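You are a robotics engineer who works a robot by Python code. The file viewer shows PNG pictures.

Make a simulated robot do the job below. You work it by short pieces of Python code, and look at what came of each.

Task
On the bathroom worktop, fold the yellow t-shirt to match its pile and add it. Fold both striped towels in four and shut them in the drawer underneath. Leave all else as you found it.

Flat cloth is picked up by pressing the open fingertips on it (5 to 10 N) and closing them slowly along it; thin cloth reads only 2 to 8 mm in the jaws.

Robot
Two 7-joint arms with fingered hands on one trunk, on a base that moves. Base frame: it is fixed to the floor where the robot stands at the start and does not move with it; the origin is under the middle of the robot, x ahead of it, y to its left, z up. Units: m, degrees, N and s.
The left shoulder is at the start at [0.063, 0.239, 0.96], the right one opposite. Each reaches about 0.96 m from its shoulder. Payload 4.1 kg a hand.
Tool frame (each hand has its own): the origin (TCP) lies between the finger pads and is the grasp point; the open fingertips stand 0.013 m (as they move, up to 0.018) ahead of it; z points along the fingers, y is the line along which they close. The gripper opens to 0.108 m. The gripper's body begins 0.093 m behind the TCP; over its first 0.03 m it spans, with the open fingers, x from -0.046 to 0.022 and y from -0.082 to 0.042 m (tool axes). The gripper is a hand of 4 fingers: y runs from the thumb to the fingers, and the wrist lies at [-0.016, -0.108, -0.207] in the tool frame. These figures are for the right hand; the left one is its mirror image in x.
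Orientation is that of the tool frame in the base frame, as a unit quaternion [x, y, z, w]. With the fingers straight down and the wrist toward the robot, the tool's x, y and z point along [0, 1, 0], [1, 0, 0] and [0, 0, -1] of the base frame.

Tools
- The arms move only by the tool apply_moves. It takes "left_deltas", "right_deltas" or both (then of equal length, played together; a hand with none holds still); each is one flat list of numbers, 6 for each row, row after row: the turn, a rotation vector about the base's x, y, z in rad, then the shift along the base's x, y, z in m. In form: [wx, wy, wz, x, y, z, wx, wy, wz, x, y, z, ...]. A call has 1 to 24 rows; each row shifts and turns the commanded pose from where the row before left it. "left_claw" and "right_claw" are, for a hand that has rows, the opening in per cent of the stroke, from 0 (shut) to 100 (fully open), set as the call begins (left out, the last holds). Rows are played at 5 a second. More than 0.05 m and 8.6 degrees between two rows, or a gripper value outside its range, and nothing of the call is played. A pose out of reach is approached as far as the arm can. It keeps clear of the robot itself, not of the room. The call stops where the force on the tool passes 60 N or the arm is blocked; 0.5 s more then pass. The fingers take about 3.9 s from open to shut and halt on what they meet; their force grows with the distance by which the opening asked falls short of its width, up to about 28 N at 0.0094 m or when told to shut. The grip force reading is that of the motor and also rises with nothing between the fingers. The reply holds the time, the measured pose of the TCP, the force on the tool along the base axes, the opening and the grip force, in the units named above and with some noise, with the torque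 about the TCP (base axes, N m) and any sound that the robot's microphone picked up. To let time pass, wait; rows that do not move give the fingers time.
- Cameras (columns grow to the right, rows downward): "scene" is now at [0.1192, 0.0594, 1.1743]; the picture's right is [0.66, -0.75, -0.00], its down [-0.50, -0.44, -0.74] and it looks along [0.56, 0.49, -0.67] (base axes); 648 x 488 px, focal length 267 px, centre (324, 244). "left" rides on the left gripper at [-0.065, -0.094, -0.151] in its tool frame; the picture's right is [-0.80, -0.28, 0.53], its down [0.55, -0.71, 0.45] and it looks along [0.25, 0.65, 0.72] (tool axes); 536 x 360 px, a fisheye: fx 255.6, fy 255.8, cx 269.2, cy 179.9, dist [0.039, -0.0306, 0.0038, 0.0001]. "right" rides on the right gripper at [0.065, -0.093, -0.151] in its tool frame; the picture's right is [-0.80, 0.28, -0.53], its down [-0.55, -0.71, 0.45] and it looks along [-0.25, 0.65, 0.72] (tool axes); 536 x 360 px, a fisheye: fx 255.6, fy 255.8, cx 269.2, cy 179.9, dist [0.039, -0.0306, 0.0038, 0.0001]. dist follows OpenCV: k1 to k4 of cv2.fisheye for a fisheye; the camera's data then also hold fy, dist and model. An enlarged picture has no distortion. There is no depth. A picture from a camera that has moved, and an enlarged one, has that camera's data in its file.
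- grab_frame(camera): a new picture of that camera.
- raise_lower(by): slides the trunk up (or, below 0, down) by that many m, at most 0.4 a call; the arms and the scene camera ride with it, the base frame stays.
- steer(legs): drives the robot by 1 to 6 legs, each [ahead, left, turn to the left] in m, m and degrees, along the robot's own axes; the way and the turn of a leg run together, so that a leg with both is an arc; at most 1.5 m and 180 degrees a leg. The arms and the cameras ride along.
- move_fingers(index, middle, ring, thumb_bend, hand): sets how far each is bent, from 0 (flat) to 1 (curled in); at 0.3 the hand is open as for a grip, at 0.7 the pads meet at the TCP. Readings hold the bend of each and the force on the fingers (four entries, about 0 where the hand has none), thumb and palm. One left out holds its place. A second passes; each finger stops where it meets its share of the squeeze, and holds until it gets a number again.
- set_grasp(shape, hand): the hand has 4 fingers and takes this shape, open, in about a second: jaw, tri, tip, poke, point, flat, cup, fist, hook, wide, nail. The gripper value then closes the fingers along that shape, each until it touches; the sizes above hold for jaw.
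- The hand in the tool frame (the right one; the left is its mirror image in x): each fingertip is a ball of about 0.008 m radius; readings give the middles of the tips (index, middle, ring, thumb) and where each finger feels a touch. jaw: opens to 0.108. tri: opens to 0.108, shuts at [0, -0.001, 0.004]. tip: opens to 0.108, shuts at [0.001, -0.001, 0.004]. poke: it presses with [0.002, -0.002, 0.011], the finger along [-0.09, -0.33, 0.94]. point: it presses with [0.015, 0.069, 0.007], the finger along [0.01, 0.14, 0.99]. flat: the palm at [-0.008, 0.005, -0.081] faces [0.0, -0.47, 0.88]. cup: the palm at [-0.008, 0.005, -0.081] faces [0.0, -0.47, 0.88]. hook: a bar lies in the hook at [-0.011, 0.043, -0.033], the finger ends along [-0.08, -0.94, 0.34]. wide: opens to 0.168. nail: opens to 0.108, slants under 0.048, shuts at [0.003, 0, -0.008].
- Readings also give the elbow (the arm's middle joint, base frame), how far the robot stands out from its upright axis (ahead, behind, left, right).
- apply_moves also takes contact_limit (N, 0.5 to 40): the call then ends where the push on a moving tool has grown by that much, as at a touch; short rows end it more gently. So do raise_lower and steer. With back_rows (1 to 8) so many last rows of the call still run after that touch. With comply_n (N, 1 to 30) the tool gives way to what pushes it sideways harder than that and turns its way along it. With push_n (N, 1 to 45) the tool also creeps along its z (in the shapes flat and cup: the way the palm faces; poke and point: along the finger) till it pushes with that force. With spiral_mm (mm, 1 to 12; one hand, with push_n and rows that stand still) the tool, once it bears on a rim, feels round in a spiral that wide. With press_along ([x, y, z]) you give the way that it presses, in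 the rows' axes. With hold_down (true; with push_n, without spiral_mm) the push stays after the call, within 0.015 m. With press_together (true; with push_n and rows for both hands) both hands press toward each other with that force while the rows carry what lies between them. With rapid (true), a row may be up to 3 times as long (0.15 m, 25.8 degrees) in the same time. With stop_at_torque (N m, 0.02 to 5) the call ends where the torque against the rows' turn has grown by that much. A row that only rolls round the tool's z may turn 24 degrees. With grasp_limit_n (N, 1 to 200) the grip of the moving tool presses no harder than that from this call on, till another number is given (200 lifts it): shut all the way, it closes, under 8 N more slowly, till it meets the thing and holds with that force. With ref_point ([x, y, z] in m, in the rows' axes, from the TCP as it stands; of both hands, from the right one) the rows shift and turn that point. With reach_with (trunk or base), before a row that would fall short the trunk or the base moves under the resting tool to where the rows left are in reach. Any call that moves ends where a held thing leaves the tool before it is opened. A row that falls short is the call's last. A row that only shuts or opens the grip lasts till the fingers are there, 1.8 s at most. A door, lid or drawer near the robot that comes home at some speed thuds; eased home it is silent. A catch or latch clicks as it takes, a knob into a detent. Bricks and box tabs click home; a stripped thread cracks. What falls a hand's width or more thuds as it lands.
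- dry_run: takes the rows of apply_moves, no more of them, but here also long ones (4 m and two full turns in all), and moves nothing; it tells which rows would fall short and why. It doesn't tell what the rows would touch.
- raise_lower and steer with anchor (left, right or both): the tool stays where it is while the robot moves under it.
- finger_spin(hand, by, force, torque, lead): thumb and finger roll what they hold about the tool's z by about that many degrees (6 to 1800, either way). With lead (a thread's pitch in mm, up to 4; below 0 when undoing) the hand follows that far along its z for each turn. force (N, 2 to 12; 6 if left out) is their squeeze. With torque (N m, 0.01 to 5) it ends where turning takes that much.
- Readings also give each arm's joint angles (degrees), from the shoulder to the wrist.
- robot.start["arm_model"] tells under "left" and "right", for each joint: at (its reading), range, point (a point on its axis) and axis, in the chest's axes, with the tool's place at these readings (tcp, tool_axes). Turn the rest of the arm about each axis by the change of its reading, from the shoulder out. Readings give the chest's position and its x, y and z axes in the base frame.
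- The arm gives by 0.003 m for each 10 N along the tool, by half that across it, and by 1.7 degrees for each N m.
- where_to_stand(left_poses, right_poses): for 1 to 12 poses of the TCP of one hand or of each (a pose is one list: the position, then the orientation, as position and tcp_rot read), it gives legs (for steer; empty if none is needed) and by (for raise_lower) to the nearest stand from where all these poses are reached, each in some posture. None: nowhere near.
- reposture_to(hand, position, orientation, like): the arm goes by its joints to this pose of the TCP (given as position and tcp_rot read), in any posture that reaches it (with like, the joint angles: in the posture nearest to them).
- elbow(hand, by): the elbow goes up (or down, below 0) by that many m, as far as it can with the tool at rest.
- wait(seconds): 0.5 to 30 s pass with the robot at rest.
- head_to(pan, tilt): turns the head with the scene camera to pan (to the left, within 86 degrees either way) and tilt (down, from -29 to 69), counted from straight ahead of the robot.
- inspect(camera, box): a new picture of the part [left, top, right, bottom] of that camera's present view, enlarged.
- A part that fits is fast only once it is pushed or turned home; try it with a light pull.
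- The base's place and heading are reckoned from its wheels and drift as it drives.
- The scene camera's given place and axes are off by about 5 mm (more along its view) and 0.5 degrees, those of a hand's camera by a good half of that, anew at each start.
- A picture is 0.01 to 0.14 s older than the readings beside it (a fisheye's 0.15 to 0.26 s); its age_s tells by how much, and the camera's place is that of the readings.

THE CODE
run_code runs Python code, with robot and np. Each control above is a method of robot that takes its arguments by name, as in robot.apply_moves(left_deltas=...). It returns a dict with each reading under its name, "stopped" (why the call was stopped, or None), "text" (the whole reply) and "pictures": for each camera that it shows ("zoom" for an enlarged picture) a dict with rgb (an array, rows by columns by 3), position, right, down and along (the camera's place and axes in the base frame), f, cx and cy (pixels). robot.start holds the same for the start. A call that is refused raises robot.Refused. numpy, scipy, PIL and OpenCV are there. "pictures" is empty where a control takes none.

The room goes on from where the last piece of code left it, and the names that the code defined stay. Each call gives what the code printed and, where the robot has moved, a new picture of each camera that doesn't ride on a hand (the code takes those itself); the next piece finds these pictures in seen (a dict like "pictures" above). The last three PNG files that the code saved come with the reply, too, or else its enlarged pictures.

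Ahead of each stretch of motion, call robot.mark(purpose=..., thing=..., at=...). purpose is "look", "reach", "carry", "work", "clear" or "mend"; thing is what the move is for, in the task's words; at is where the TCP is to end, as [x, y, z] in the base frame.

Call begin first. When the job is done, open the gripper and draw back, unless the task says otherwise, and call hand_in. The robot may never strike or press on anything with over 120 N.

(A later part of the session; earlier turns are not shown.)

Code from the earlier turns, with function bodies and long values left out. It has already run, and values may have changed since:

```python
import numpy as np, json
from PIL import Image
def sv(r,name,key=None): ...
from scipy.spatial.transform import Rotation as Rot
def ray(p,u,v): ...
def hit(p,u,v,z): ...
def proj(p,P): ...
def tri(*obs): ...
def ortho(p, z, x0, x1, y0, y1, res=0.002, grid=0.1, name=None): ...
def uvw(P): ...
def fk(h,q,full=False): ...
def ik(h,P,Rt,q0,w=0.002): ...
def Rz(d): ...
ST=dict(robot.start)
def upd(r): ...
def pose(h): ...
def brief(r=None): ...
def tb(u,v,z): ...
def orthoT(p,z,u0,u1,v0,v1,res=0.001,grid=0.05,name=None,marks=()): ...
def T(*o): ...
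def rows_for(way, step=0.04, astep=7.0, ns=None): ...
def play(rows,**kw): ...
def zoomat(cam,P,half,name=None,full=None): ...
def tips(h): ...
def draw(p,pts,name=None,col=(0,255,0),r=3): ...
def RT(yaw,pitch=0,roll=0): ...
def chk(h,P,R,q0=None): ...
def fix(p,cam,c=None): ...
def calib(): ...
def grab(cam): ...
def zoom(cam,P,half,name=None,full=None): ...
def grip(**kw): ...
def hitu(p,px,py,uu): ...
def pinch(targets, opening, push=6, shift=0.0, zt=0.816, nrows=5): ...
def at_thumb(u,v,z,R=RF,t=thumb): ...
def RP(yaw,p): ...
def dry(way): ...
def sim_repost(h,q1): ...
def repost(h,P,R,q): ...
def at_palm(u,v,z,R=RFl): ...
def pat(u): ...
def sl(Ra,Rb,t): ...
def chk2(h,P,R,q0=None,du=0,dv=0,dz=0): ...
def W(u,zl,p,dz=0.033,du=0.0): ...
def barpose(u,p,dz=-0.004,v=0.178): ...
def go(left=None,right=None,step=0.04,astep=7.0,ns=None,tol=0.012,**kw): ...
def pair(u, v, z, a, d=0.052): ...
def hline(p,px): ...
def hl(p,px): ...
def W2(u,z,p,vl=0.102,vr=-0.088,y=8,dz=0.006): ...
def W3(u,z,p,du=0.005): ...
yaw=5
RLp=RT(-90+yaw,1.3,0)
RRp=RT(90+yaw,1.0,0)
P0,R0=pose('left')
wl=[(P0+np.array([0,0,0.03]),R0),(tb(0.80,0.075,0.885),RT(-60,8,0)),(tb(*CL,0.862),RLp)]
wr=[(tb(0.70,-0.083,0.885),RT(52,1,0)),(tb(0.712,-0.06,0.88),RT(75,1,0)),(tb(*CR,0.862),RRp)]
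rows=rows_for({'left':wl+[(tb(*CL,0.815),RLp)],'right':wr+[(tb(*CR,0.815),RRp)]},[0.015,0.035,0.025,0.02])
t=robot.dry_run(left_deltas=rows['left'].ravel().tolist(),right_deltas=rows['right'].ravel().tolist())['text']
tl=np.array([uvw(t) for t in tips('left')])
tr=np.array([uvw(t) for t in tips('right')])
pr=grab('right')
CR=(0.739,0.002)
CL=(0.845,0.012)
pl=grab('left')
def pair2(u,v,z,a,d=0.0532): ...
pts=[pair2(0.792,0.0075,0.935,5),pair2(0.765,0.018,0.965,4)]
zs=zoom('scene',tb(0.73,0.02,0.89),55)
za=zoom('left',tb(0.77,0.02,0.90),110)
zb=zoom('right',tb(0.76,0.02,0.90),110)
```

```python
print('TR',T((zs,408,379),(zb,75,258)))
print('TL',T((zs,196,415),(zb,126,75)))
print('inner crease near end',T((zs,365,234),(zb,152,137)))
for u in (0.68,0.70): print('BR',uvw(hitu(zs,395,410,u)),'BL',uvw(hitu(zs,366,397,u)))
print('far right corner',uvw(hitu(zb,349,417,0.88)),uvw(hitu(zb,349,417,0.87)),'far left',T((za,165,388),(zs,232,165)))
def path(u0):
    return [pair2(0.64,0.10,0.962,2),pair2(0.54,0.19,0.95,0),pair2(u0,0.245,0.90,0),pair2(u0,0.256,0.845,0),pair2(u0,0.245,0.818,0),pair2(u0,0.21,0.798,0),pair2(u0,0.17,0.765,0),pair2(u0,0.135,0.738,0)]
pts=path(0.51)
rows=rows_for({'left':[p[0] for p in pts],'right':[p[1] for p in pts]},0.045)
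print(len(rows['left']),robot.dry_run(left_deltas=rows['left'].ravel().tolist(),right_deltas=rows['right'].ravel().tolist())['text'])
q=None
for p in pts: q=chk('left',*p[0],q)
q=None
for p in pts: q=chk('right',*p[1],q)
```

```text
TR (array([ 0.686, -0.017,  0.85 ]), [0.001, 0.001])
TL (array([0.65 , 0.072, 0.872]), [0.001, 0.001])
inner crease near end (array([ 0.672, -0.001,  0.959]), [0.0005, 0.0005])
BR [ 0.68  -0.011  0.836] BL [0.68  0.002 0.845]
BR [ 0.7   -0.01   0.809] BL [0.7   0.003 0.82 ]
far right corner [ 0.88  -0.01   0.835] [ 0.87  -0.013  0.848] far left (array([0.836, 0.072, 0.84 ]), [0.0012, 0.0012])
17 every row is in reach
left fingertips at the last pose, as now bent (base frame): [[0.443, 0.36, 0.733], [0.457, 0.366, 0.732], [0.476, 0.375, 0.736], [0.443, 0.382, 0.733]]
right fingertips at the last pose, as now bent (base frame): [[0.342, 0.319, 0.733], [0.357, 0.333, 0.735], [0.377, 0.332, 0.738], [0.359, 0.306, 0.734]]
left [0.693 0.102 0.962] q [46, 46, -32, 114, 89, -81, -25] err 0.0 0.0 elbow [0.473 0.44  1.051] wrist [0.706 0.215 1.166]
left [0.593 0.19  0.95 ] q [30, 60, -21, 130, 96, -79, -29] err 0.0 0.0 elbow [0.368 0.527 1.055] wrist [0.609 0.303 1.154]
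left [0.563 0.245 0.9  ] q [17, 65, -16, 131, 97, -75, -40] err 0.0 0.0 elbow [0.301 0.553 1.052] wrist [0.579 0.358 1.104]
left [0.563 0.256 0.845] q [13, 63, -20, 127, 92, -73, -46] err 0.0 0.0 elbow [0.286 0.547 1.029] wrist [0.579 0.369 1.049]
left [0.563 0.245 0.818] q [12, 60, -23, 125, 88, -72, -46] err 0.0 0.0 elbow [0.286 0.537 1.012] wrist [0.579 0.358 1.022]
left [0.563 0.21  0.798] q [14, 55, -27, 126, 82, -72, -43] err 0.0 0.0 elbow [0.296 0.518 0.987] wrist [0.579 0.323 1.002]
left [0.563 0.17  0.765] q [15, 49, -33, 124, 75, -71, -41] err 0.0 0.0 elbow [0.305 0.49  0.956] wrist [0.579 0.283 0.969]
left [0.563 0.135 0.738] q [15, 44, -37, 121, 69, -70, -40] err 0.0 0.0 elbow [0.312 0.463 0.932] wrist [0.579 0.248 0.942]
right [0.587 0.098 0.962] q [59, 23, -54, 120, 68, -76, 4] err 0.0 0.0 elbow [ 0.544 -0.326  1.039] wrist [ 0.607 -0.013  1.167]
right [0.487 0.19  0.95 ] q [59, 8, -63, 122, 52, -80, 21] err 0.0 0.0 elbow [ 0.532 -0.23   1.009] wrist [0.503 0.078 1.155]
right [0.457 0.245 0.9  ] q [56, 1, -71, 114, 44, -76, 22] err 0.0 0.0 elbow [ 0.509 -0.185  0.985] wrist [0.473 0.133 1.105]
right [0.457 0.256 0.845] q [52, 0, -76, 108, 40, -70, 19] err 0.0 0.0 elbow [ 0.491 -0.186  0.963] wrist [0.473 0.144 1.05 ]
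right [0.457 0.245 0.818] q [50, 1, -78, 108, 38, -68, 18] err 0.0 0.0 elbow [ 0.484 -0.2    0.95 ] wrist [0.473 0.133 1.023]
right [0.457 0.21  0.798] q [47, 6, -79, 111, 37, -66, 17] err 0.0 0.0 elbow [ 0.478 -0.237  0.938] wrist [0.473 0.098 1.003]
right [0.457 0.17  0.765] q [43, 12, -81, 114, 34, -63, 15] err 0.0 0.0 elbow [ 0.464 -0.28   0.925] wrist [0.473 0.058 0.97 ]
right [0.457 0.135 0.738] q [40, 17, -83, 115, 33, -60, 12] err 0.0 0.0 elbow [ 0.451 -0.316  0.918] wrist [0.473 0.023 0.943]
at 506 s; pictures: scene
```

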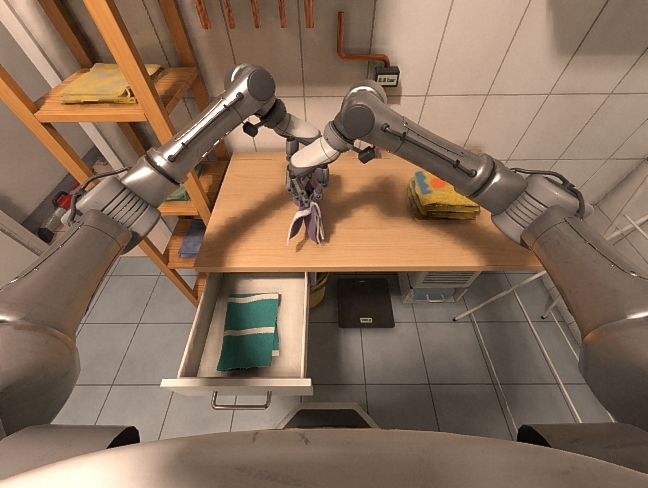

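```python
robot.mark(purpose='carry',thing='purple striped towel',at=[float(x) for x in pair2(0.51,0.125,0.728,0)[1][0]])
pts=[pair2(0.64,0.10,0.964,2),pair2(0.535,0.19,0.955,0),pair2(0.511,0.24,0.90,0),pair2(0.511,0.252,0.845,0)]
go(left=[p[0] for p in pts],right=[p[1] for p in pts],step=[0.028,0.028,0.02,0.014]); brief()
ps=grab('scene')
zs=zoom('scene',tb(0.47,0.22,0.76),75); Image.fromarray(zs['rgb']).save('zs.png')
pl=grab('left'); Image.fromarray(pl['rgb']).save('l.png')
pr=grab('right'); Image.fromarray(pr['rgb']).save('r.png')
```

```text
t 511.0 stopped None
  left [0.564 0.252 0.844] F [-1.3, -1.3, 1.6] open 0.0 grip 27.9 q [14, 64, -22, 127, 92, -71, -45] el [0.289 0.551 1.038]
  right [0.457 0.253 0.845] F [2.6, 1.1, -1.3] open 0.0 grip 28.0 q [54, 2, -77, 110, 40, -68, 22] el [ 0.501 -0.192  0.975]
at 512 s; pictures: scene, zs.png, l.png, r.png
```

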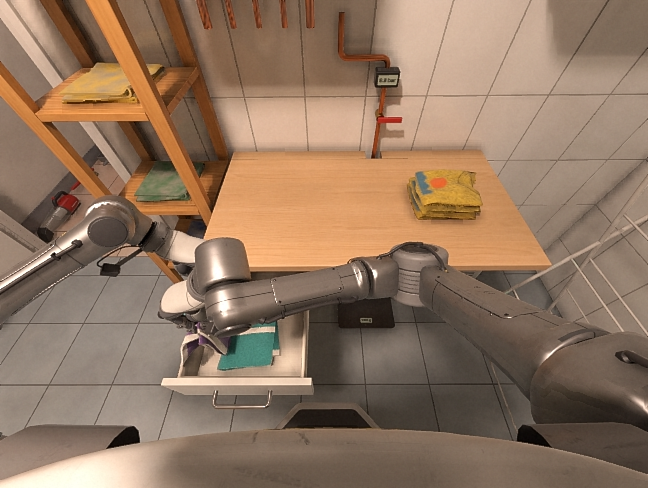

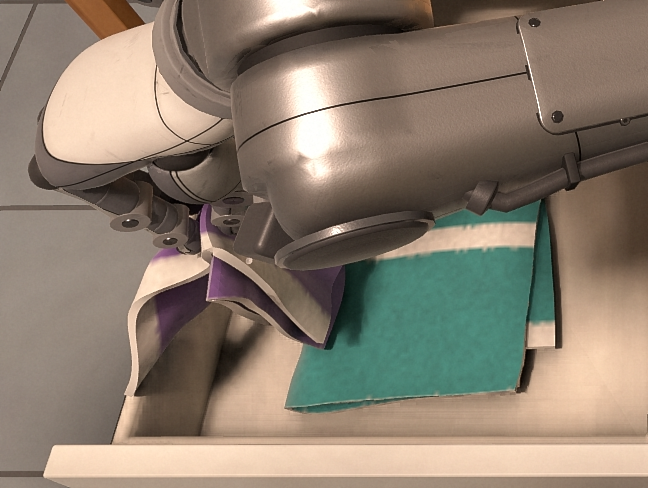

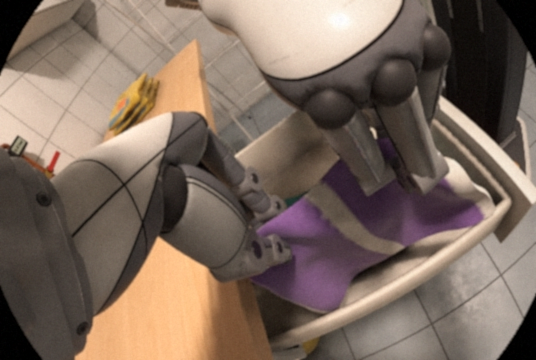

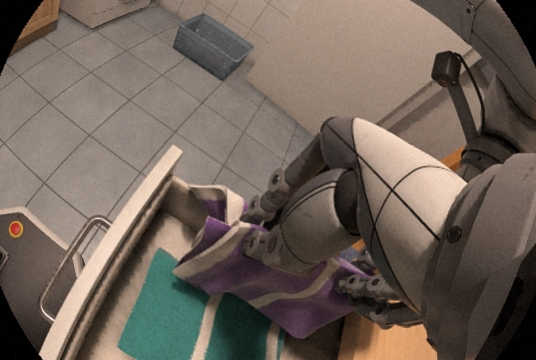

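```python
def pair3(u,v,z,al):
    (PL,RL),(PR,RR)=pair2(u,v,z,0)
    M=Rot.from_rotvec(tb(1,0,0)*np.radians(al)).as_matrix()
    return (PL,M@RL),(PR,M@RR)
pts=[pair3(0.511,0.25,0.828,16),pair3(0.511,0.23,0.812,20),pair3(0.511,0.195,0.80,20),pair3(0.511,0.165,0.778,20),pair3(0.511,0.138,0.752,20)]
ext=[pair3(0.511,0.12,0.735,20),pair3(0.511,0.10,0.74,20)]
rows=rows_for({'left':[p[0] for p in pts+ext],'right':[p[1] for p in pts+ext]},0.012,4)
t=robot.dry_run(left_deltas=rows['left'].ravel().tolist(),right_deltas=rows['right'].ravel().tolist())['text']; print(len(rows['left']),t)
if 'every row is in reach' in t:
    go(left=[p[0] for p in pts],right=[p[1] for p in pts],step=0.012,astep=4); brief()
ps=grab('scene')
zs=zoom('scene',tb(0.47,0.19,0.72),75); Image.fromarray(zs['rgb']).save('zs.png')
pl=grab('left'); Image.fromarray(pl['rgb']).save('l.png')
pr=grab('right'); Image.fromarray(pr['rgb']).save('r.png')
```

```text
Traceback (most recent call last):
  File "code188", line 8, in <module>
    t=robot.dry_run(left_deltas=rows['left'].ravel().tolist(),right_deltas=rows['right'].ravel().tolist())['text']; print(len(rows['left']),t)
      ~~~~~~~~~~~~~^^^^^^^^^^^^^^^^^^^^^^^^^^^^^^^^^^^^^^^^^^^^^^^^^^^^^^^^^^^^^^^^^^^^^^^^^^^^^^^^^^^^^^^
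Refused: deltas must be a list of 6 to 144 entries
at 512 s; pictures: none, as the robot has not moved
```

```python
rows=rows_for({'left':[p[0] for p in pts+ext],'right':[p[1] for p in pts+ext]},0.025,6)
t=robot.dry_run(left_deltas=rows['left'].ravel().tolist(),right_deltas=rows['right'].ravel().tolist())['text']; print(len(rows['left']),t)
if 'every row is in reach' in t:
    go(left=[p[0] for p in pts],right=[p[1] for p in pts],step=0.012,astep=4); brief()
ps=grab('scene')
zs=zoom('scene',tb(0.47,0.19,0.72),75); Image.fromarray(zs['rgb']).save('zs.png')
pl=grab('left'); Image.fromarray(pl['rgb']).save('l.png')
pr=grab('right'); Image.fromarray(pr['rgb']).save('r.png')
```

```text
13 every row is in reach
left fingertips at the last pose, as now bent (base frame): [[0.459, 0.33, 0.737], [0.474, 0.337, 0.735], [0.493, 0.345, 0.739], [0.46, 0.351, 0.743]]
right fingertips at the last pose, as now bent (base frame): [[0.359, 0.287, 0.736], [0.374, 0.301, 0.741], [0.394, 0.3, 0.741], [0.375, 0.276, 0.731]]
t 516.4 stopped None
  left [0.564 0.137 0.753] F [-1.6, -0.8, 1.0] open 0.0 grip 28.0 q [26, 43, -50, 125, 55, -84, -21] el [0.374 0.446 0.95 ]
  right [0.459 0.137 0.752] F [0.1, 2.9, 0.3] open 0.0 grip 27.8 q [34, 25, -82, 117, 29, -36, 7] el [ 0.412 -0.375  0.906]
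at 517 s; pictures: scene, zs.png, l.png, r.png
```

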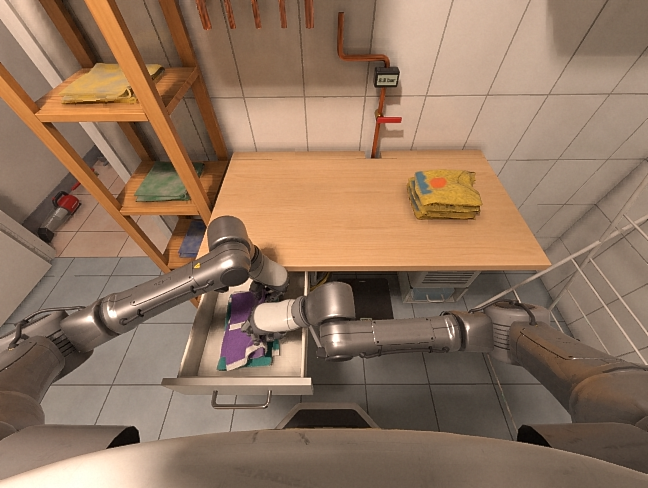

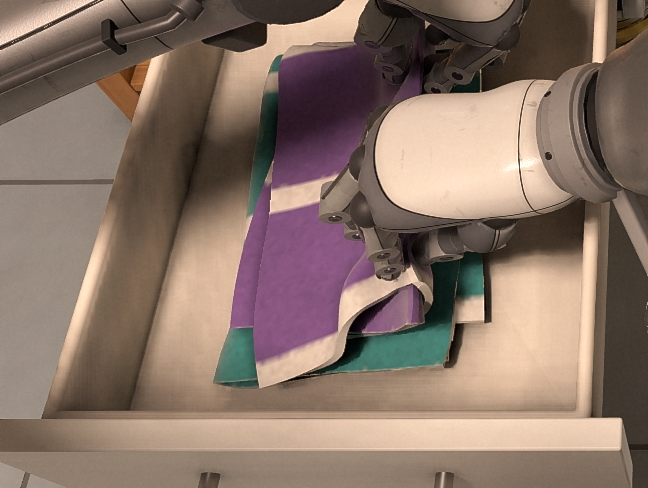

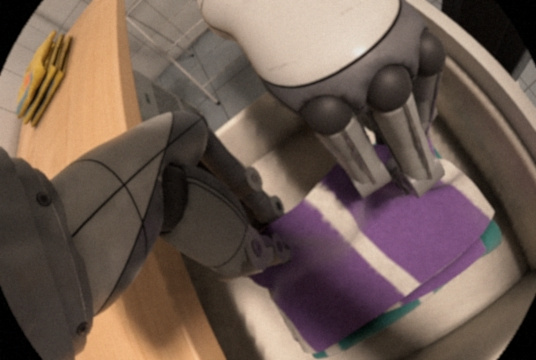

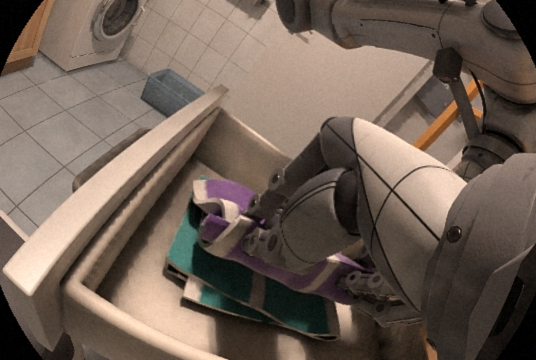

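```python
a,b=pair3(0.511,0.124,0.735,20); go(left=a,right=b,step=0.009); brief()
robot.mark(purpose='clear',thing='purple striped towel',at=[float(x) for x in pair3(0.511,0.10,0.83,10)[1][0]])
a,b=pair3(0.511,0.110,0.739,20); go(left=a,right=b,ns=[6],left_claw=36,right_claw=36); brief()
a,b=pair3(0.511,0.10,0.772,18); c,d=pair3(0.511,0.10,0.83,8)
go(left=[a,(tb(0.565,0.13,0.83),c[1])],right=[b,(tb(0.46,0.05,0.83),d[1])],step=[0.012,0.025]); brief()
ps=grab('scene')
zs=zoom('scene',tb(0.50,0.17,0.71),70); Image.fromarray(zs['rgb']).save('zs.png')
pl=grab('left'); Image.fromarray(pl['rgb']).save('l.png')
pr=grab('right'); Image.fromarray(pr['rgb']).save('r.png')
```

```text
t 517.6 stopped None
  left [0.564 0.124 0.735] F [-1.7, -0.2, 0.9] open 0.0 grip 27.4 q [26, 41, -52, 123, 53, -83, -22] el [0.373 0.434 0.94 ]
  right [0.457 0.125 0.735] F [1.9, 2.3, 1.3] open 0.0 grip 27.9 q [32, 26, -82, 116, 29, -33, 6] el [ 0.405 -0.385  0.905]
t 519.3 stopped None
  left [0.564 0.11  0.739] F [0.0, 0.6, 0.2] open 0.0395 grip 0.0 q [28, 39, -53, 123, 52, -84, -20] el [0.383 0.424 0.937]
  right [0.458 0.109 0.739] F [0.3, 0.8, -1.9] open 0.04 grip 0.2 q [33, 29, -83, 118, 31, -32, 6] el [ 0.409 -0.4    0.915]
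t 521.7 stopped None
  left [0.565 0.131 0.83 ] F [-0.1, 0.2, -0.4] open 0.0395 grip 0.1 q [26, 48, -38, 132, 69, -81, -23] el [0.366 0.473 0.973]
  right [0.459 0.05  0.83 ] F [0.4, -0.5, -0.7] open 0.0398 grip 0.0 q [43, 36, -80, 136, 36, -53, 16] el [ 0.458 -0.43   0.979]
at 522 s; pictures: scene, zs.png, l.png, r.png
```

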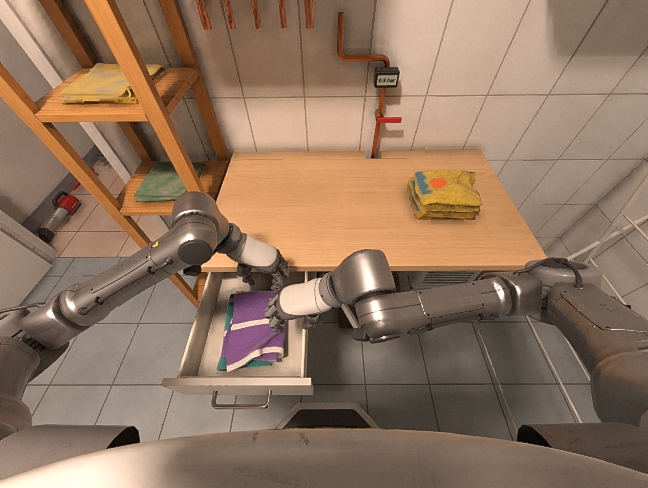

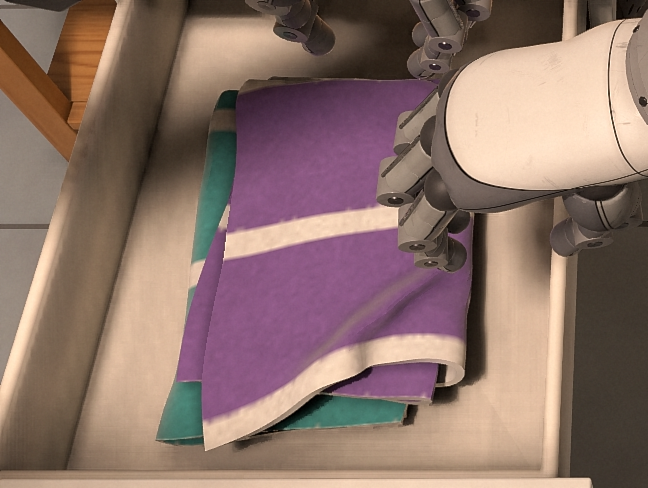

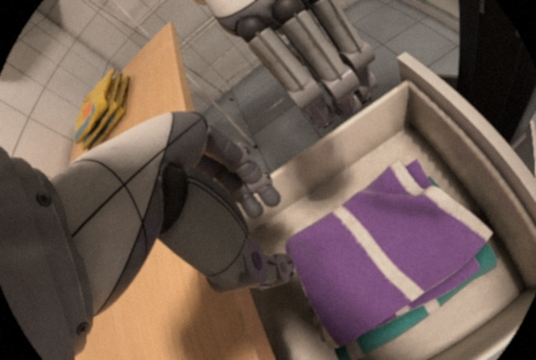

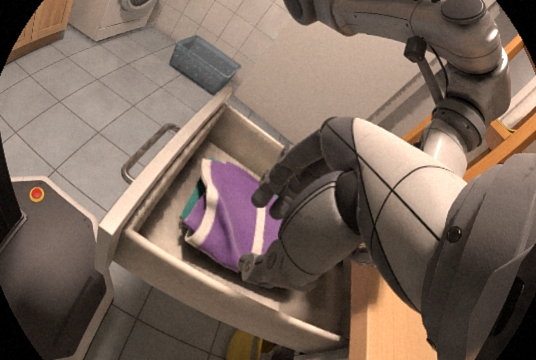

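```python
za=zoom('left',tb(0.50,0.16,0.70),105); Image.fromarray(za['rgb']).save('za.png')
zb=zoom('right',tb(0.47,0.16,0.70),85); Image.fromarray(zb['rgb']).save('zb.png')
orthoT(za,0.70,0.36,0.66,0.02,0.32,res=0.0005,grid=0.02,name='o.png')
```

```text
at 522 s; pictures: za.png, zb.png, o.png
```

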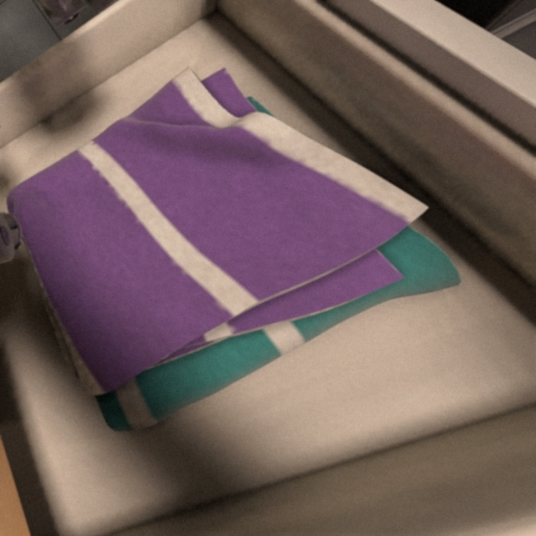

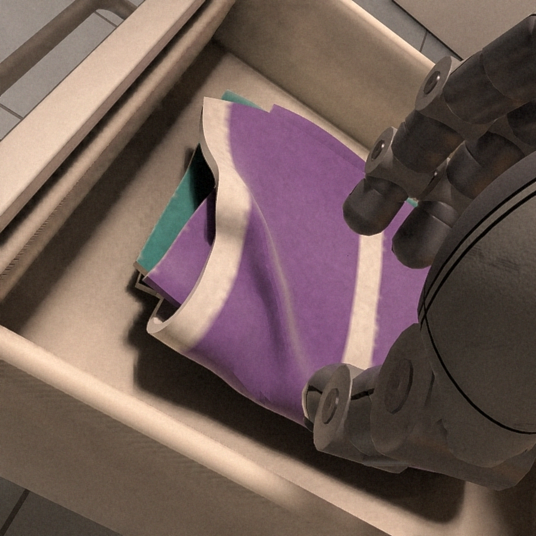

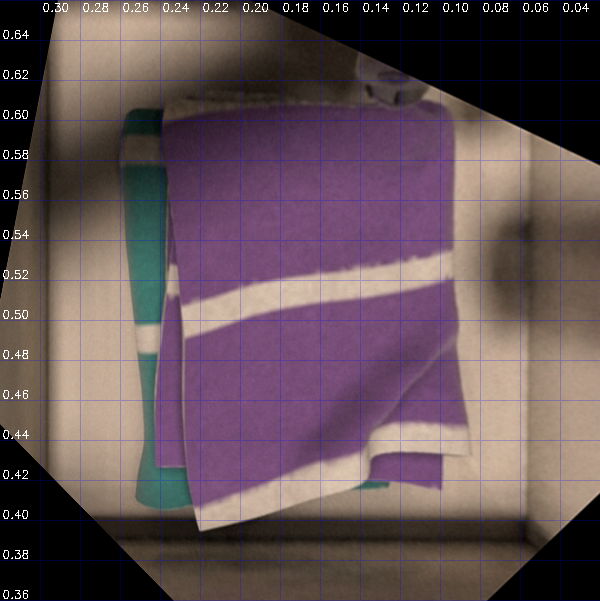

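```python
print('BL',T((za,403,277),(zb,273,106),(zs,176,380)))
print('TL',T((za,428,208),(zb,204,97),(zs,206,449)))
print('teal crease corner',T((za,461,283),(zb,226,92),(zs,157,440)))
print('inner crease near',T((za,224,69),(zb,143,279),(zs,431,403)))
print('outer crease near',T((za,190,68),(zb,147,327),(zs,466,362)))
print('stripe left',T((za,250,306),(zs,225,260)))
print('far left',T((za,100,395),(zs,241,84)))
print('teal far left',T((za,112,430),(zs,217,93)))
print('wrinkle',T((za,243,121),(zb,214,183),(zs,335,372)))
zc=zoom('left',tb(0.50,0.24,0.695),60); Image.fromarray(zc['rgb']).save('zc.png')
zd=zoom('scene',tb(0.43,0.17,0.70),32); Image.fromarray(zd['rgb']).save('zd.png')
```

```text
BL (array([0.428, 0.242, 0.702]), [0.001, 0.0012, 0.0017])
TL (array([0.395, 0.22 , 0.697]), [0.0008, 0.0011, 0.0014])
teal crease corner (array([0.404, 0.255, 0.678]), [0.0007, 0.0012, 0.0014])
inner crease near (array([0.417, 0.102, 0.703]), [0.0005, 0.0008, 0.0007])
outer crease near (array([0.433, 0.086, 0.702]), [0.0011, 0.0054, 0.0056])
stripe left (array([0.496, 0.229, 0.703]), [0.0007, 0.0007])
far left (array([0.596, 0.236, 0.722]), [0.002, 0.002])
teal far left (array([0.603, 0.257, 0.701]), [0.0006, 0.0006])
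wrinkle (array([0.428, 0.148, 0.723]), [0.0097, 0.0087, 0.0037])
at 522 s; pictures: zc.png, zd.png
```

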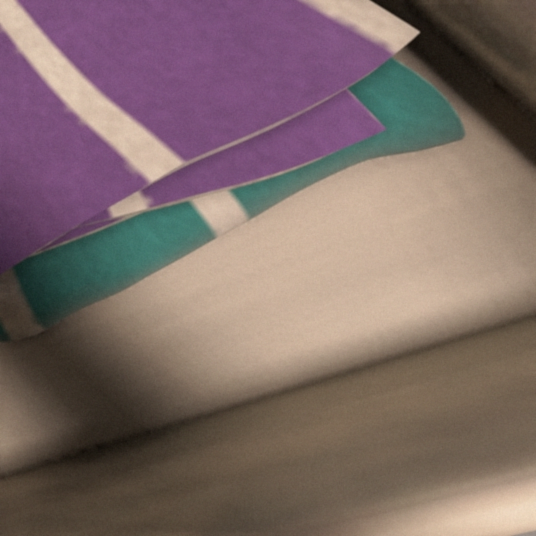

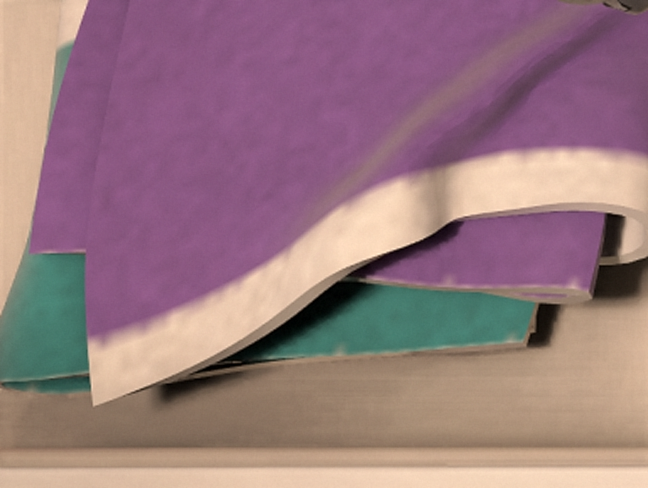

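```python
print('panel now',uvw(hit(zs,590,478,0.77)))
def test(way,step=0.05,astep=8):
    rows=rows_for(way,step,astep); n=len(next(iter(rows.values())))
    if n>24: rows=rows_for(way,step*2,astep*2)
    t=robot.dry_run(**{h+'_deltas':rows[h].ravel().tolist() for h in rows})['text']
    print(n,[l for l in t.split('\n') if 'fingertips' not in l]); return 'every row is in reach' in t
def RQ(yaw,p,al=0):
    return Rot.from_rotvec(tb(1,0,0)*np.radians(al)).as_matrix()@RP(yaw,p)
wr=[(tb(0.37,0.05,0.815),RQ(90,0,15)),(tb(0.295,0.05,0.79),RQ(90,0,20)),(tb(0.295,0.055,0.735),RQ(90,3,20)),(tb(0.45,0.055,0.73),RQ(90,25,12)),(tb(0.60,0.055,0.72),RQ(90,55,5)),(tb(0.64,0.055,0.72),RQ(90,55,5))]
q=None
for w in wr: q=chk('right',*w,q)
test({'right':wr})
wl=[(tb(0.575,0.20,0.87),RT(-70,5,0)),(tb(0.58,0.28,0.90),RT(-50,8,0)),(tb(0.58,0.32,0.91),RT(-40,10,0))]
q=None
for w in wl: q=chk('left',*w,q)
test({'left':wl,'right':wr[:3]})
```

```text
panel now [0.367 0.013 0.77 ]
right [0.37  0.05  0.815] q [29, 35, -85, 142, 19, -54, 16] err 0.0 0.0 elbow [ 0.381 -0.441  0.917] wrist [ 0.386 -0.108  0.987]
right [0.295 0.05  0.79 ] q [15, 35, -91, 141, 5, -49, 11] err 0.0 0.0 elbow [ 0.289 -0.454  0.882] wrist [ 0.311 -0.122  0.947]
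right [0.295 0.055 0.735] q [11, 35, -91, 132, 0, -41, 8] err 0.0 0.0 elbow [ 0.257 -0.452  0.873] wrist [ 0.3   -0.118  0.893]
right [0.45  0.055 0.73 ] q [18, 30, -83, 123, -8, -46, 5] err 0.0 0.0 elbow [ 0.312 -0.421  0.872] wrist [ 0.377 -0.091  0.898]
right [0.6   0.055 0.72 ] q [18, 23, -75, 101, -35, -35, 4] err 0.0 0.0 elbow [ 0.32  -0.376  0.856] wrist [ 0.44  -0.064  0.842]
right [0.64  0.055 0.72 ] q [22, 22, -73, 96, -32, -33, 5] err 0.0 0.0 elbow [ 0.346 -0.37   0.865] wrist [ 0.48  -0.064  0.842]
15 ['every row is in reach']
left [0.575 0.2   0.87 ] q [10, 55, -18, 135, 74, -70, -18] err 0.0 0.0 elbow [0.278 0.52  0.982] wrist [0.547 0.324 1.067]
left [0.58 0.28 0.9 ] q [-2, 57, -2, 138, 70, -67, -8] err 0.0 0.0 elbow [0.208 0.536 0.989] wrist [0.505 0.395 1.09 ]
left [0.58 0.32 0.91] q [-8, 56, 6, 138, 66, -65, -4] err 0.0 0.0 elbow [0.175 0.534 0.986] wrist [0.481 0.424 1.095]
8 ['every row is in reach']
at 522 s; pictures: scene
```

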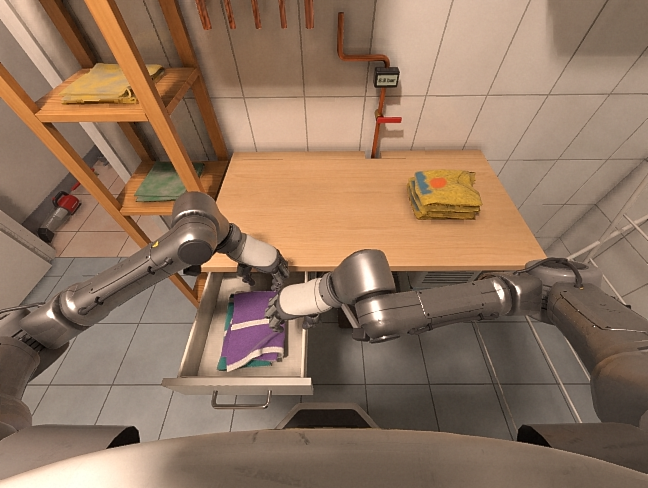

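```python
robot.mark(purpose='reach',thing='drawer front',at=[float(x) for x in wr[2][0]])
go(left=wl,right=wr[:3],step=[0.035,0.03,0.022]); brief()
ps=grab('scene'); zs=zoom('scene',tb(0.48,0.17,0.71),80); Image.fromarray(zs['rgb']).save('z0.png')
robot.mark(purpose='work',thing='drawer',at=[float(x) for x in tb(0.628,0.055,0.715)])
go(right=[(tb(0.33,0.055,0.735),RQ(90,7,19)),(tb(0.45,0.055,0.728),RQ(90,28,12)),(tb(0.56,0.055,0.718),RQ(90,50,6)),(tb(0.585,0.055,0.715),RQ(90,55,5))],step=[0.009,0.016,0.016,0.007],astep=4); brief(); print(ST.get('sound'))
ps=grab('scene')
pr=grab('right'); Image.fromarray(pr['rgb']).save('r.png')
zs=zoom('scene',tb(0.60,0.15,0.72),70); Image.fromarray(zs['rgb']).save('zs.png')
```

```text
t 524.7 stopped None
  left [0.58 0.32 0.91] F [-0.5, -0.1, 1.3] open 0.0395 grip 0.1 q [-9, 60, 3, 138, 66, -60, -1] el [0.173 0.551 1.011]
  right [0.295 0.056 0.735] F [0.9, -1.4, 0.7] open 0.0398 grip 0.0 q [11, 35, -91, 132, 0, -41, 8] el [ 0.258 -0.452  0.874]
t 529.8 stopped None
  left [0.58 0.32 0.91] F [-0.3, 0.0, 1.0] open 0.0395 grip 0.0 q [-9, 60, 3, 138, 66, -60, -1] el [0.173 0.551 1.011]
  right [0.585 0.055 0.715] F [-0.6, -2.7, 0.7] open 0.0398 grip 0.0 q [15, 22, -73, 101, -37, -34, 2] el [ 0.296 -0.376  0.85 ]
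None
at 530 s; pictures: scene, z0.png, r.png, zs.png
```

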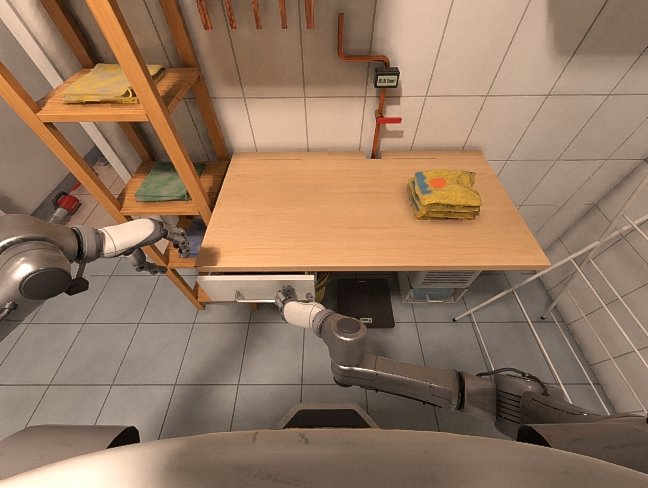

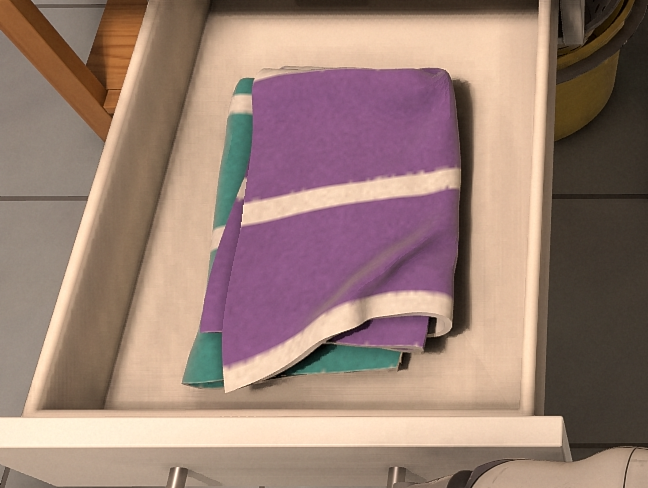

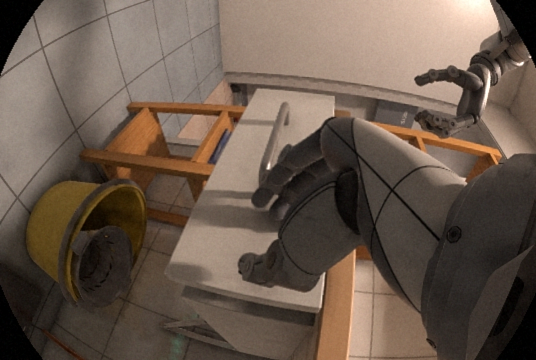

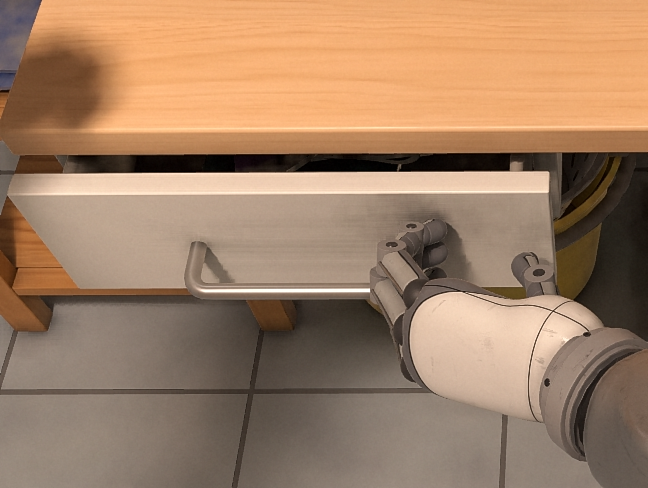

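```python
r=go(right=[(tb(0.642,0.055,0.715),RQ(90,55,5))],step=0.005,contact_limit=7); brief()
print([l for l in r['text'].split('\n') if 'sound' in l or 'heard' in l or 'thud' in l or 'click' in l])
print(np.array([uvw(t) for t in tips('right')]))
ps=grab('scene')
zs=zoom('scene',tb(0.62,0.17,0.70),55); Image.fromarray(zs['rgb']).save('zs.png')
pr=grab('right'); Image.fromarray(pr['rgb']).save('r.png')
```

```text
STOPPED stopped in row 10 (right hand): the force on the tool changed by as much as was asked; the commanded pose now lies on the row's line, as far along as the tool got
t 532.3 stopped stopped in row 10 (right hand): the force on the tool changed by as much as was asked; the commanded pose now lies on the row's line, as far along as the tool got
  left [0.58 0.32 0.91] F [-0.9, 0.2, 1.2] open 0.0395 grip 0.0 q [-9, 60, 3, 138, 66, -60, -1] el [0.172 0.552 1.011]
  right [0.622 0.056 0.715] F [-1.4, -1.9, -0.1] open 0.0398 grip 0.1 q [18, 22, -72, 98, -34, -32, 2] el [ 0.319 -0.368  0.855]
['heard: thud']
[[0.62  0.083 0.708]
 [0.63  0.082 0.723]
 [0.638 0.081 0.741]
 [0.625 0.027 0.712]]
at 532 s; pictures: scene, zs.png, r.png
```

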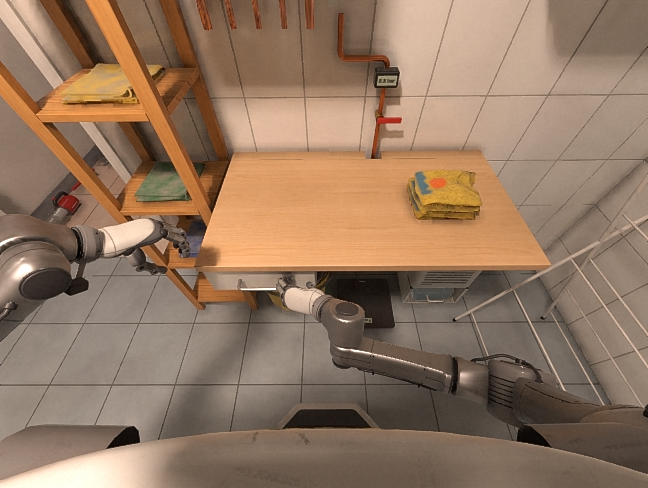

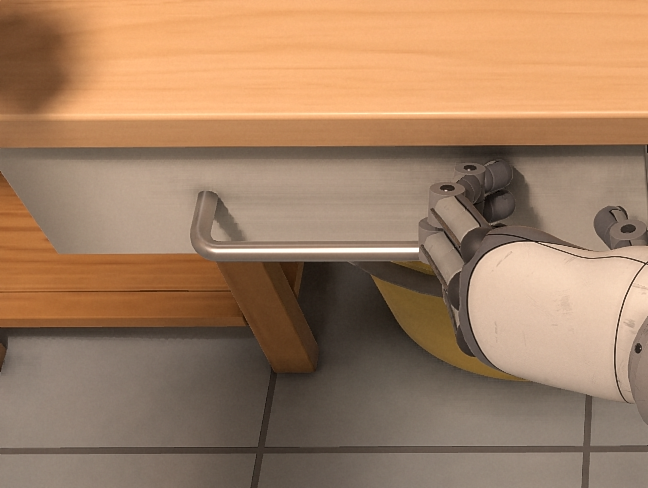

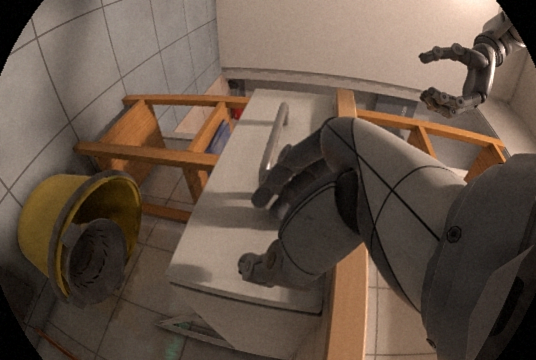

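```python
wr=[(tb(0.585,0.045,0.722),RQ(90,55,5)),(tb(0.51,-0.10,0.78),RQ(65,42,3)),(tb(0.50,-0.24,0.84),RT(35,30,0))]
wl=[(tb(0.575,0.322,0.908),RT(-39,11,0)),(tb(0.55,0.33,0.885),RT(-35,18,0)),(tb(0.52,0.34,0.85),RT(-30,26,0))]
if test({'left':wl,'right':wr}):
    robot.mark(purpose='clear',thing='drawer',at=[float(x) for x in wr[-1][0]])
    go(left=wl[:1],right=wr[:1],step=0.015)
    go(left=wl[1:],right=wr[1:],step=0.035,left_claw=100,right_claw=100); brief()
ps=grab('scene')
zs=zoom('scene',tb(0.62,0.17,0.70),55); Image.fromarray(zs['rgb']).save('zs.png')
zp=zoom('scene',tb(0.88,-0.395,0.84),50); Image.fromarray(zp['rgb']).save('zp.png')
print(uvw(hit(zs,330,251,0.701)))
```

```text
11 ['every row is in reach']
t 537.5 stopped None
  left [0.52  0.339 0.851] F [0.4, -0.4, 0.2] open 0.1058 grip 0.0 q [-32, 44, 9, 140, 60, -39, -16] el [0.023 0.477 0.965]
  right [ 0.499 -0.24   0.84 ] F [1.8, -0.2, -0.5] open 0.1058 grip 0.0 q [-23, 57, -32, 139, -9, -21, 41] el [ 0.079 -0.569  0.994]
[0.618 0.168 0.701]
at 538 s; pictures: scene, zs.png, zp.png
```

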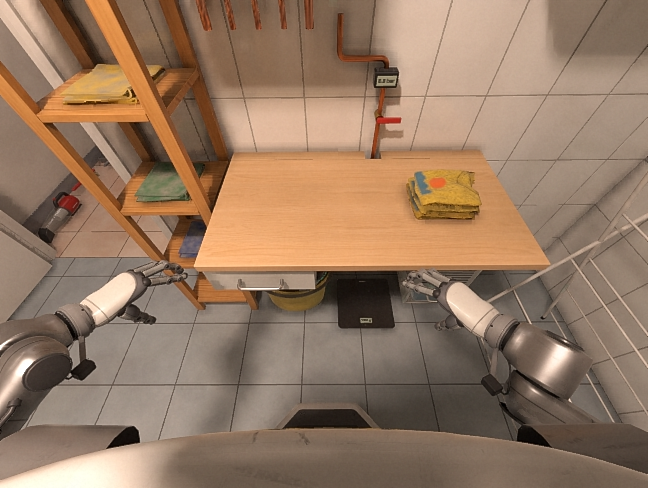

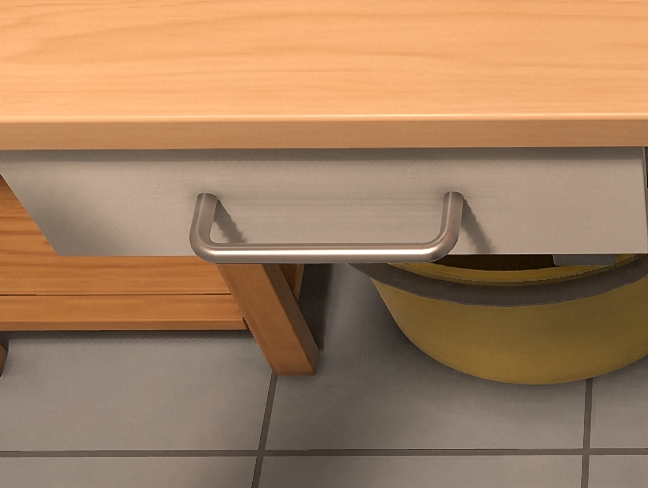

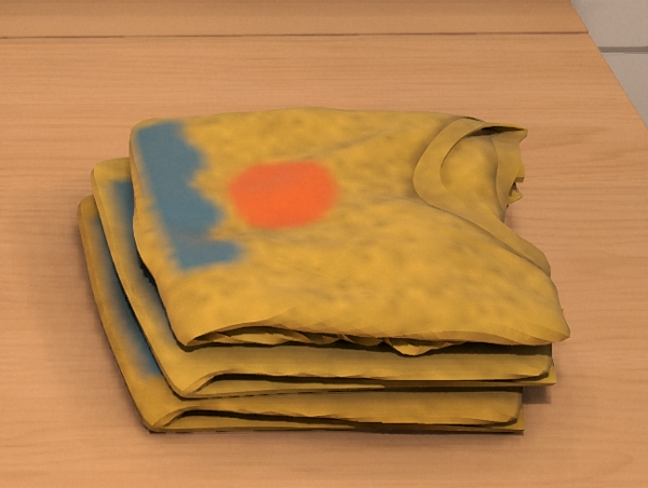

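Request:
hand_in()

```text
Handed in.
```

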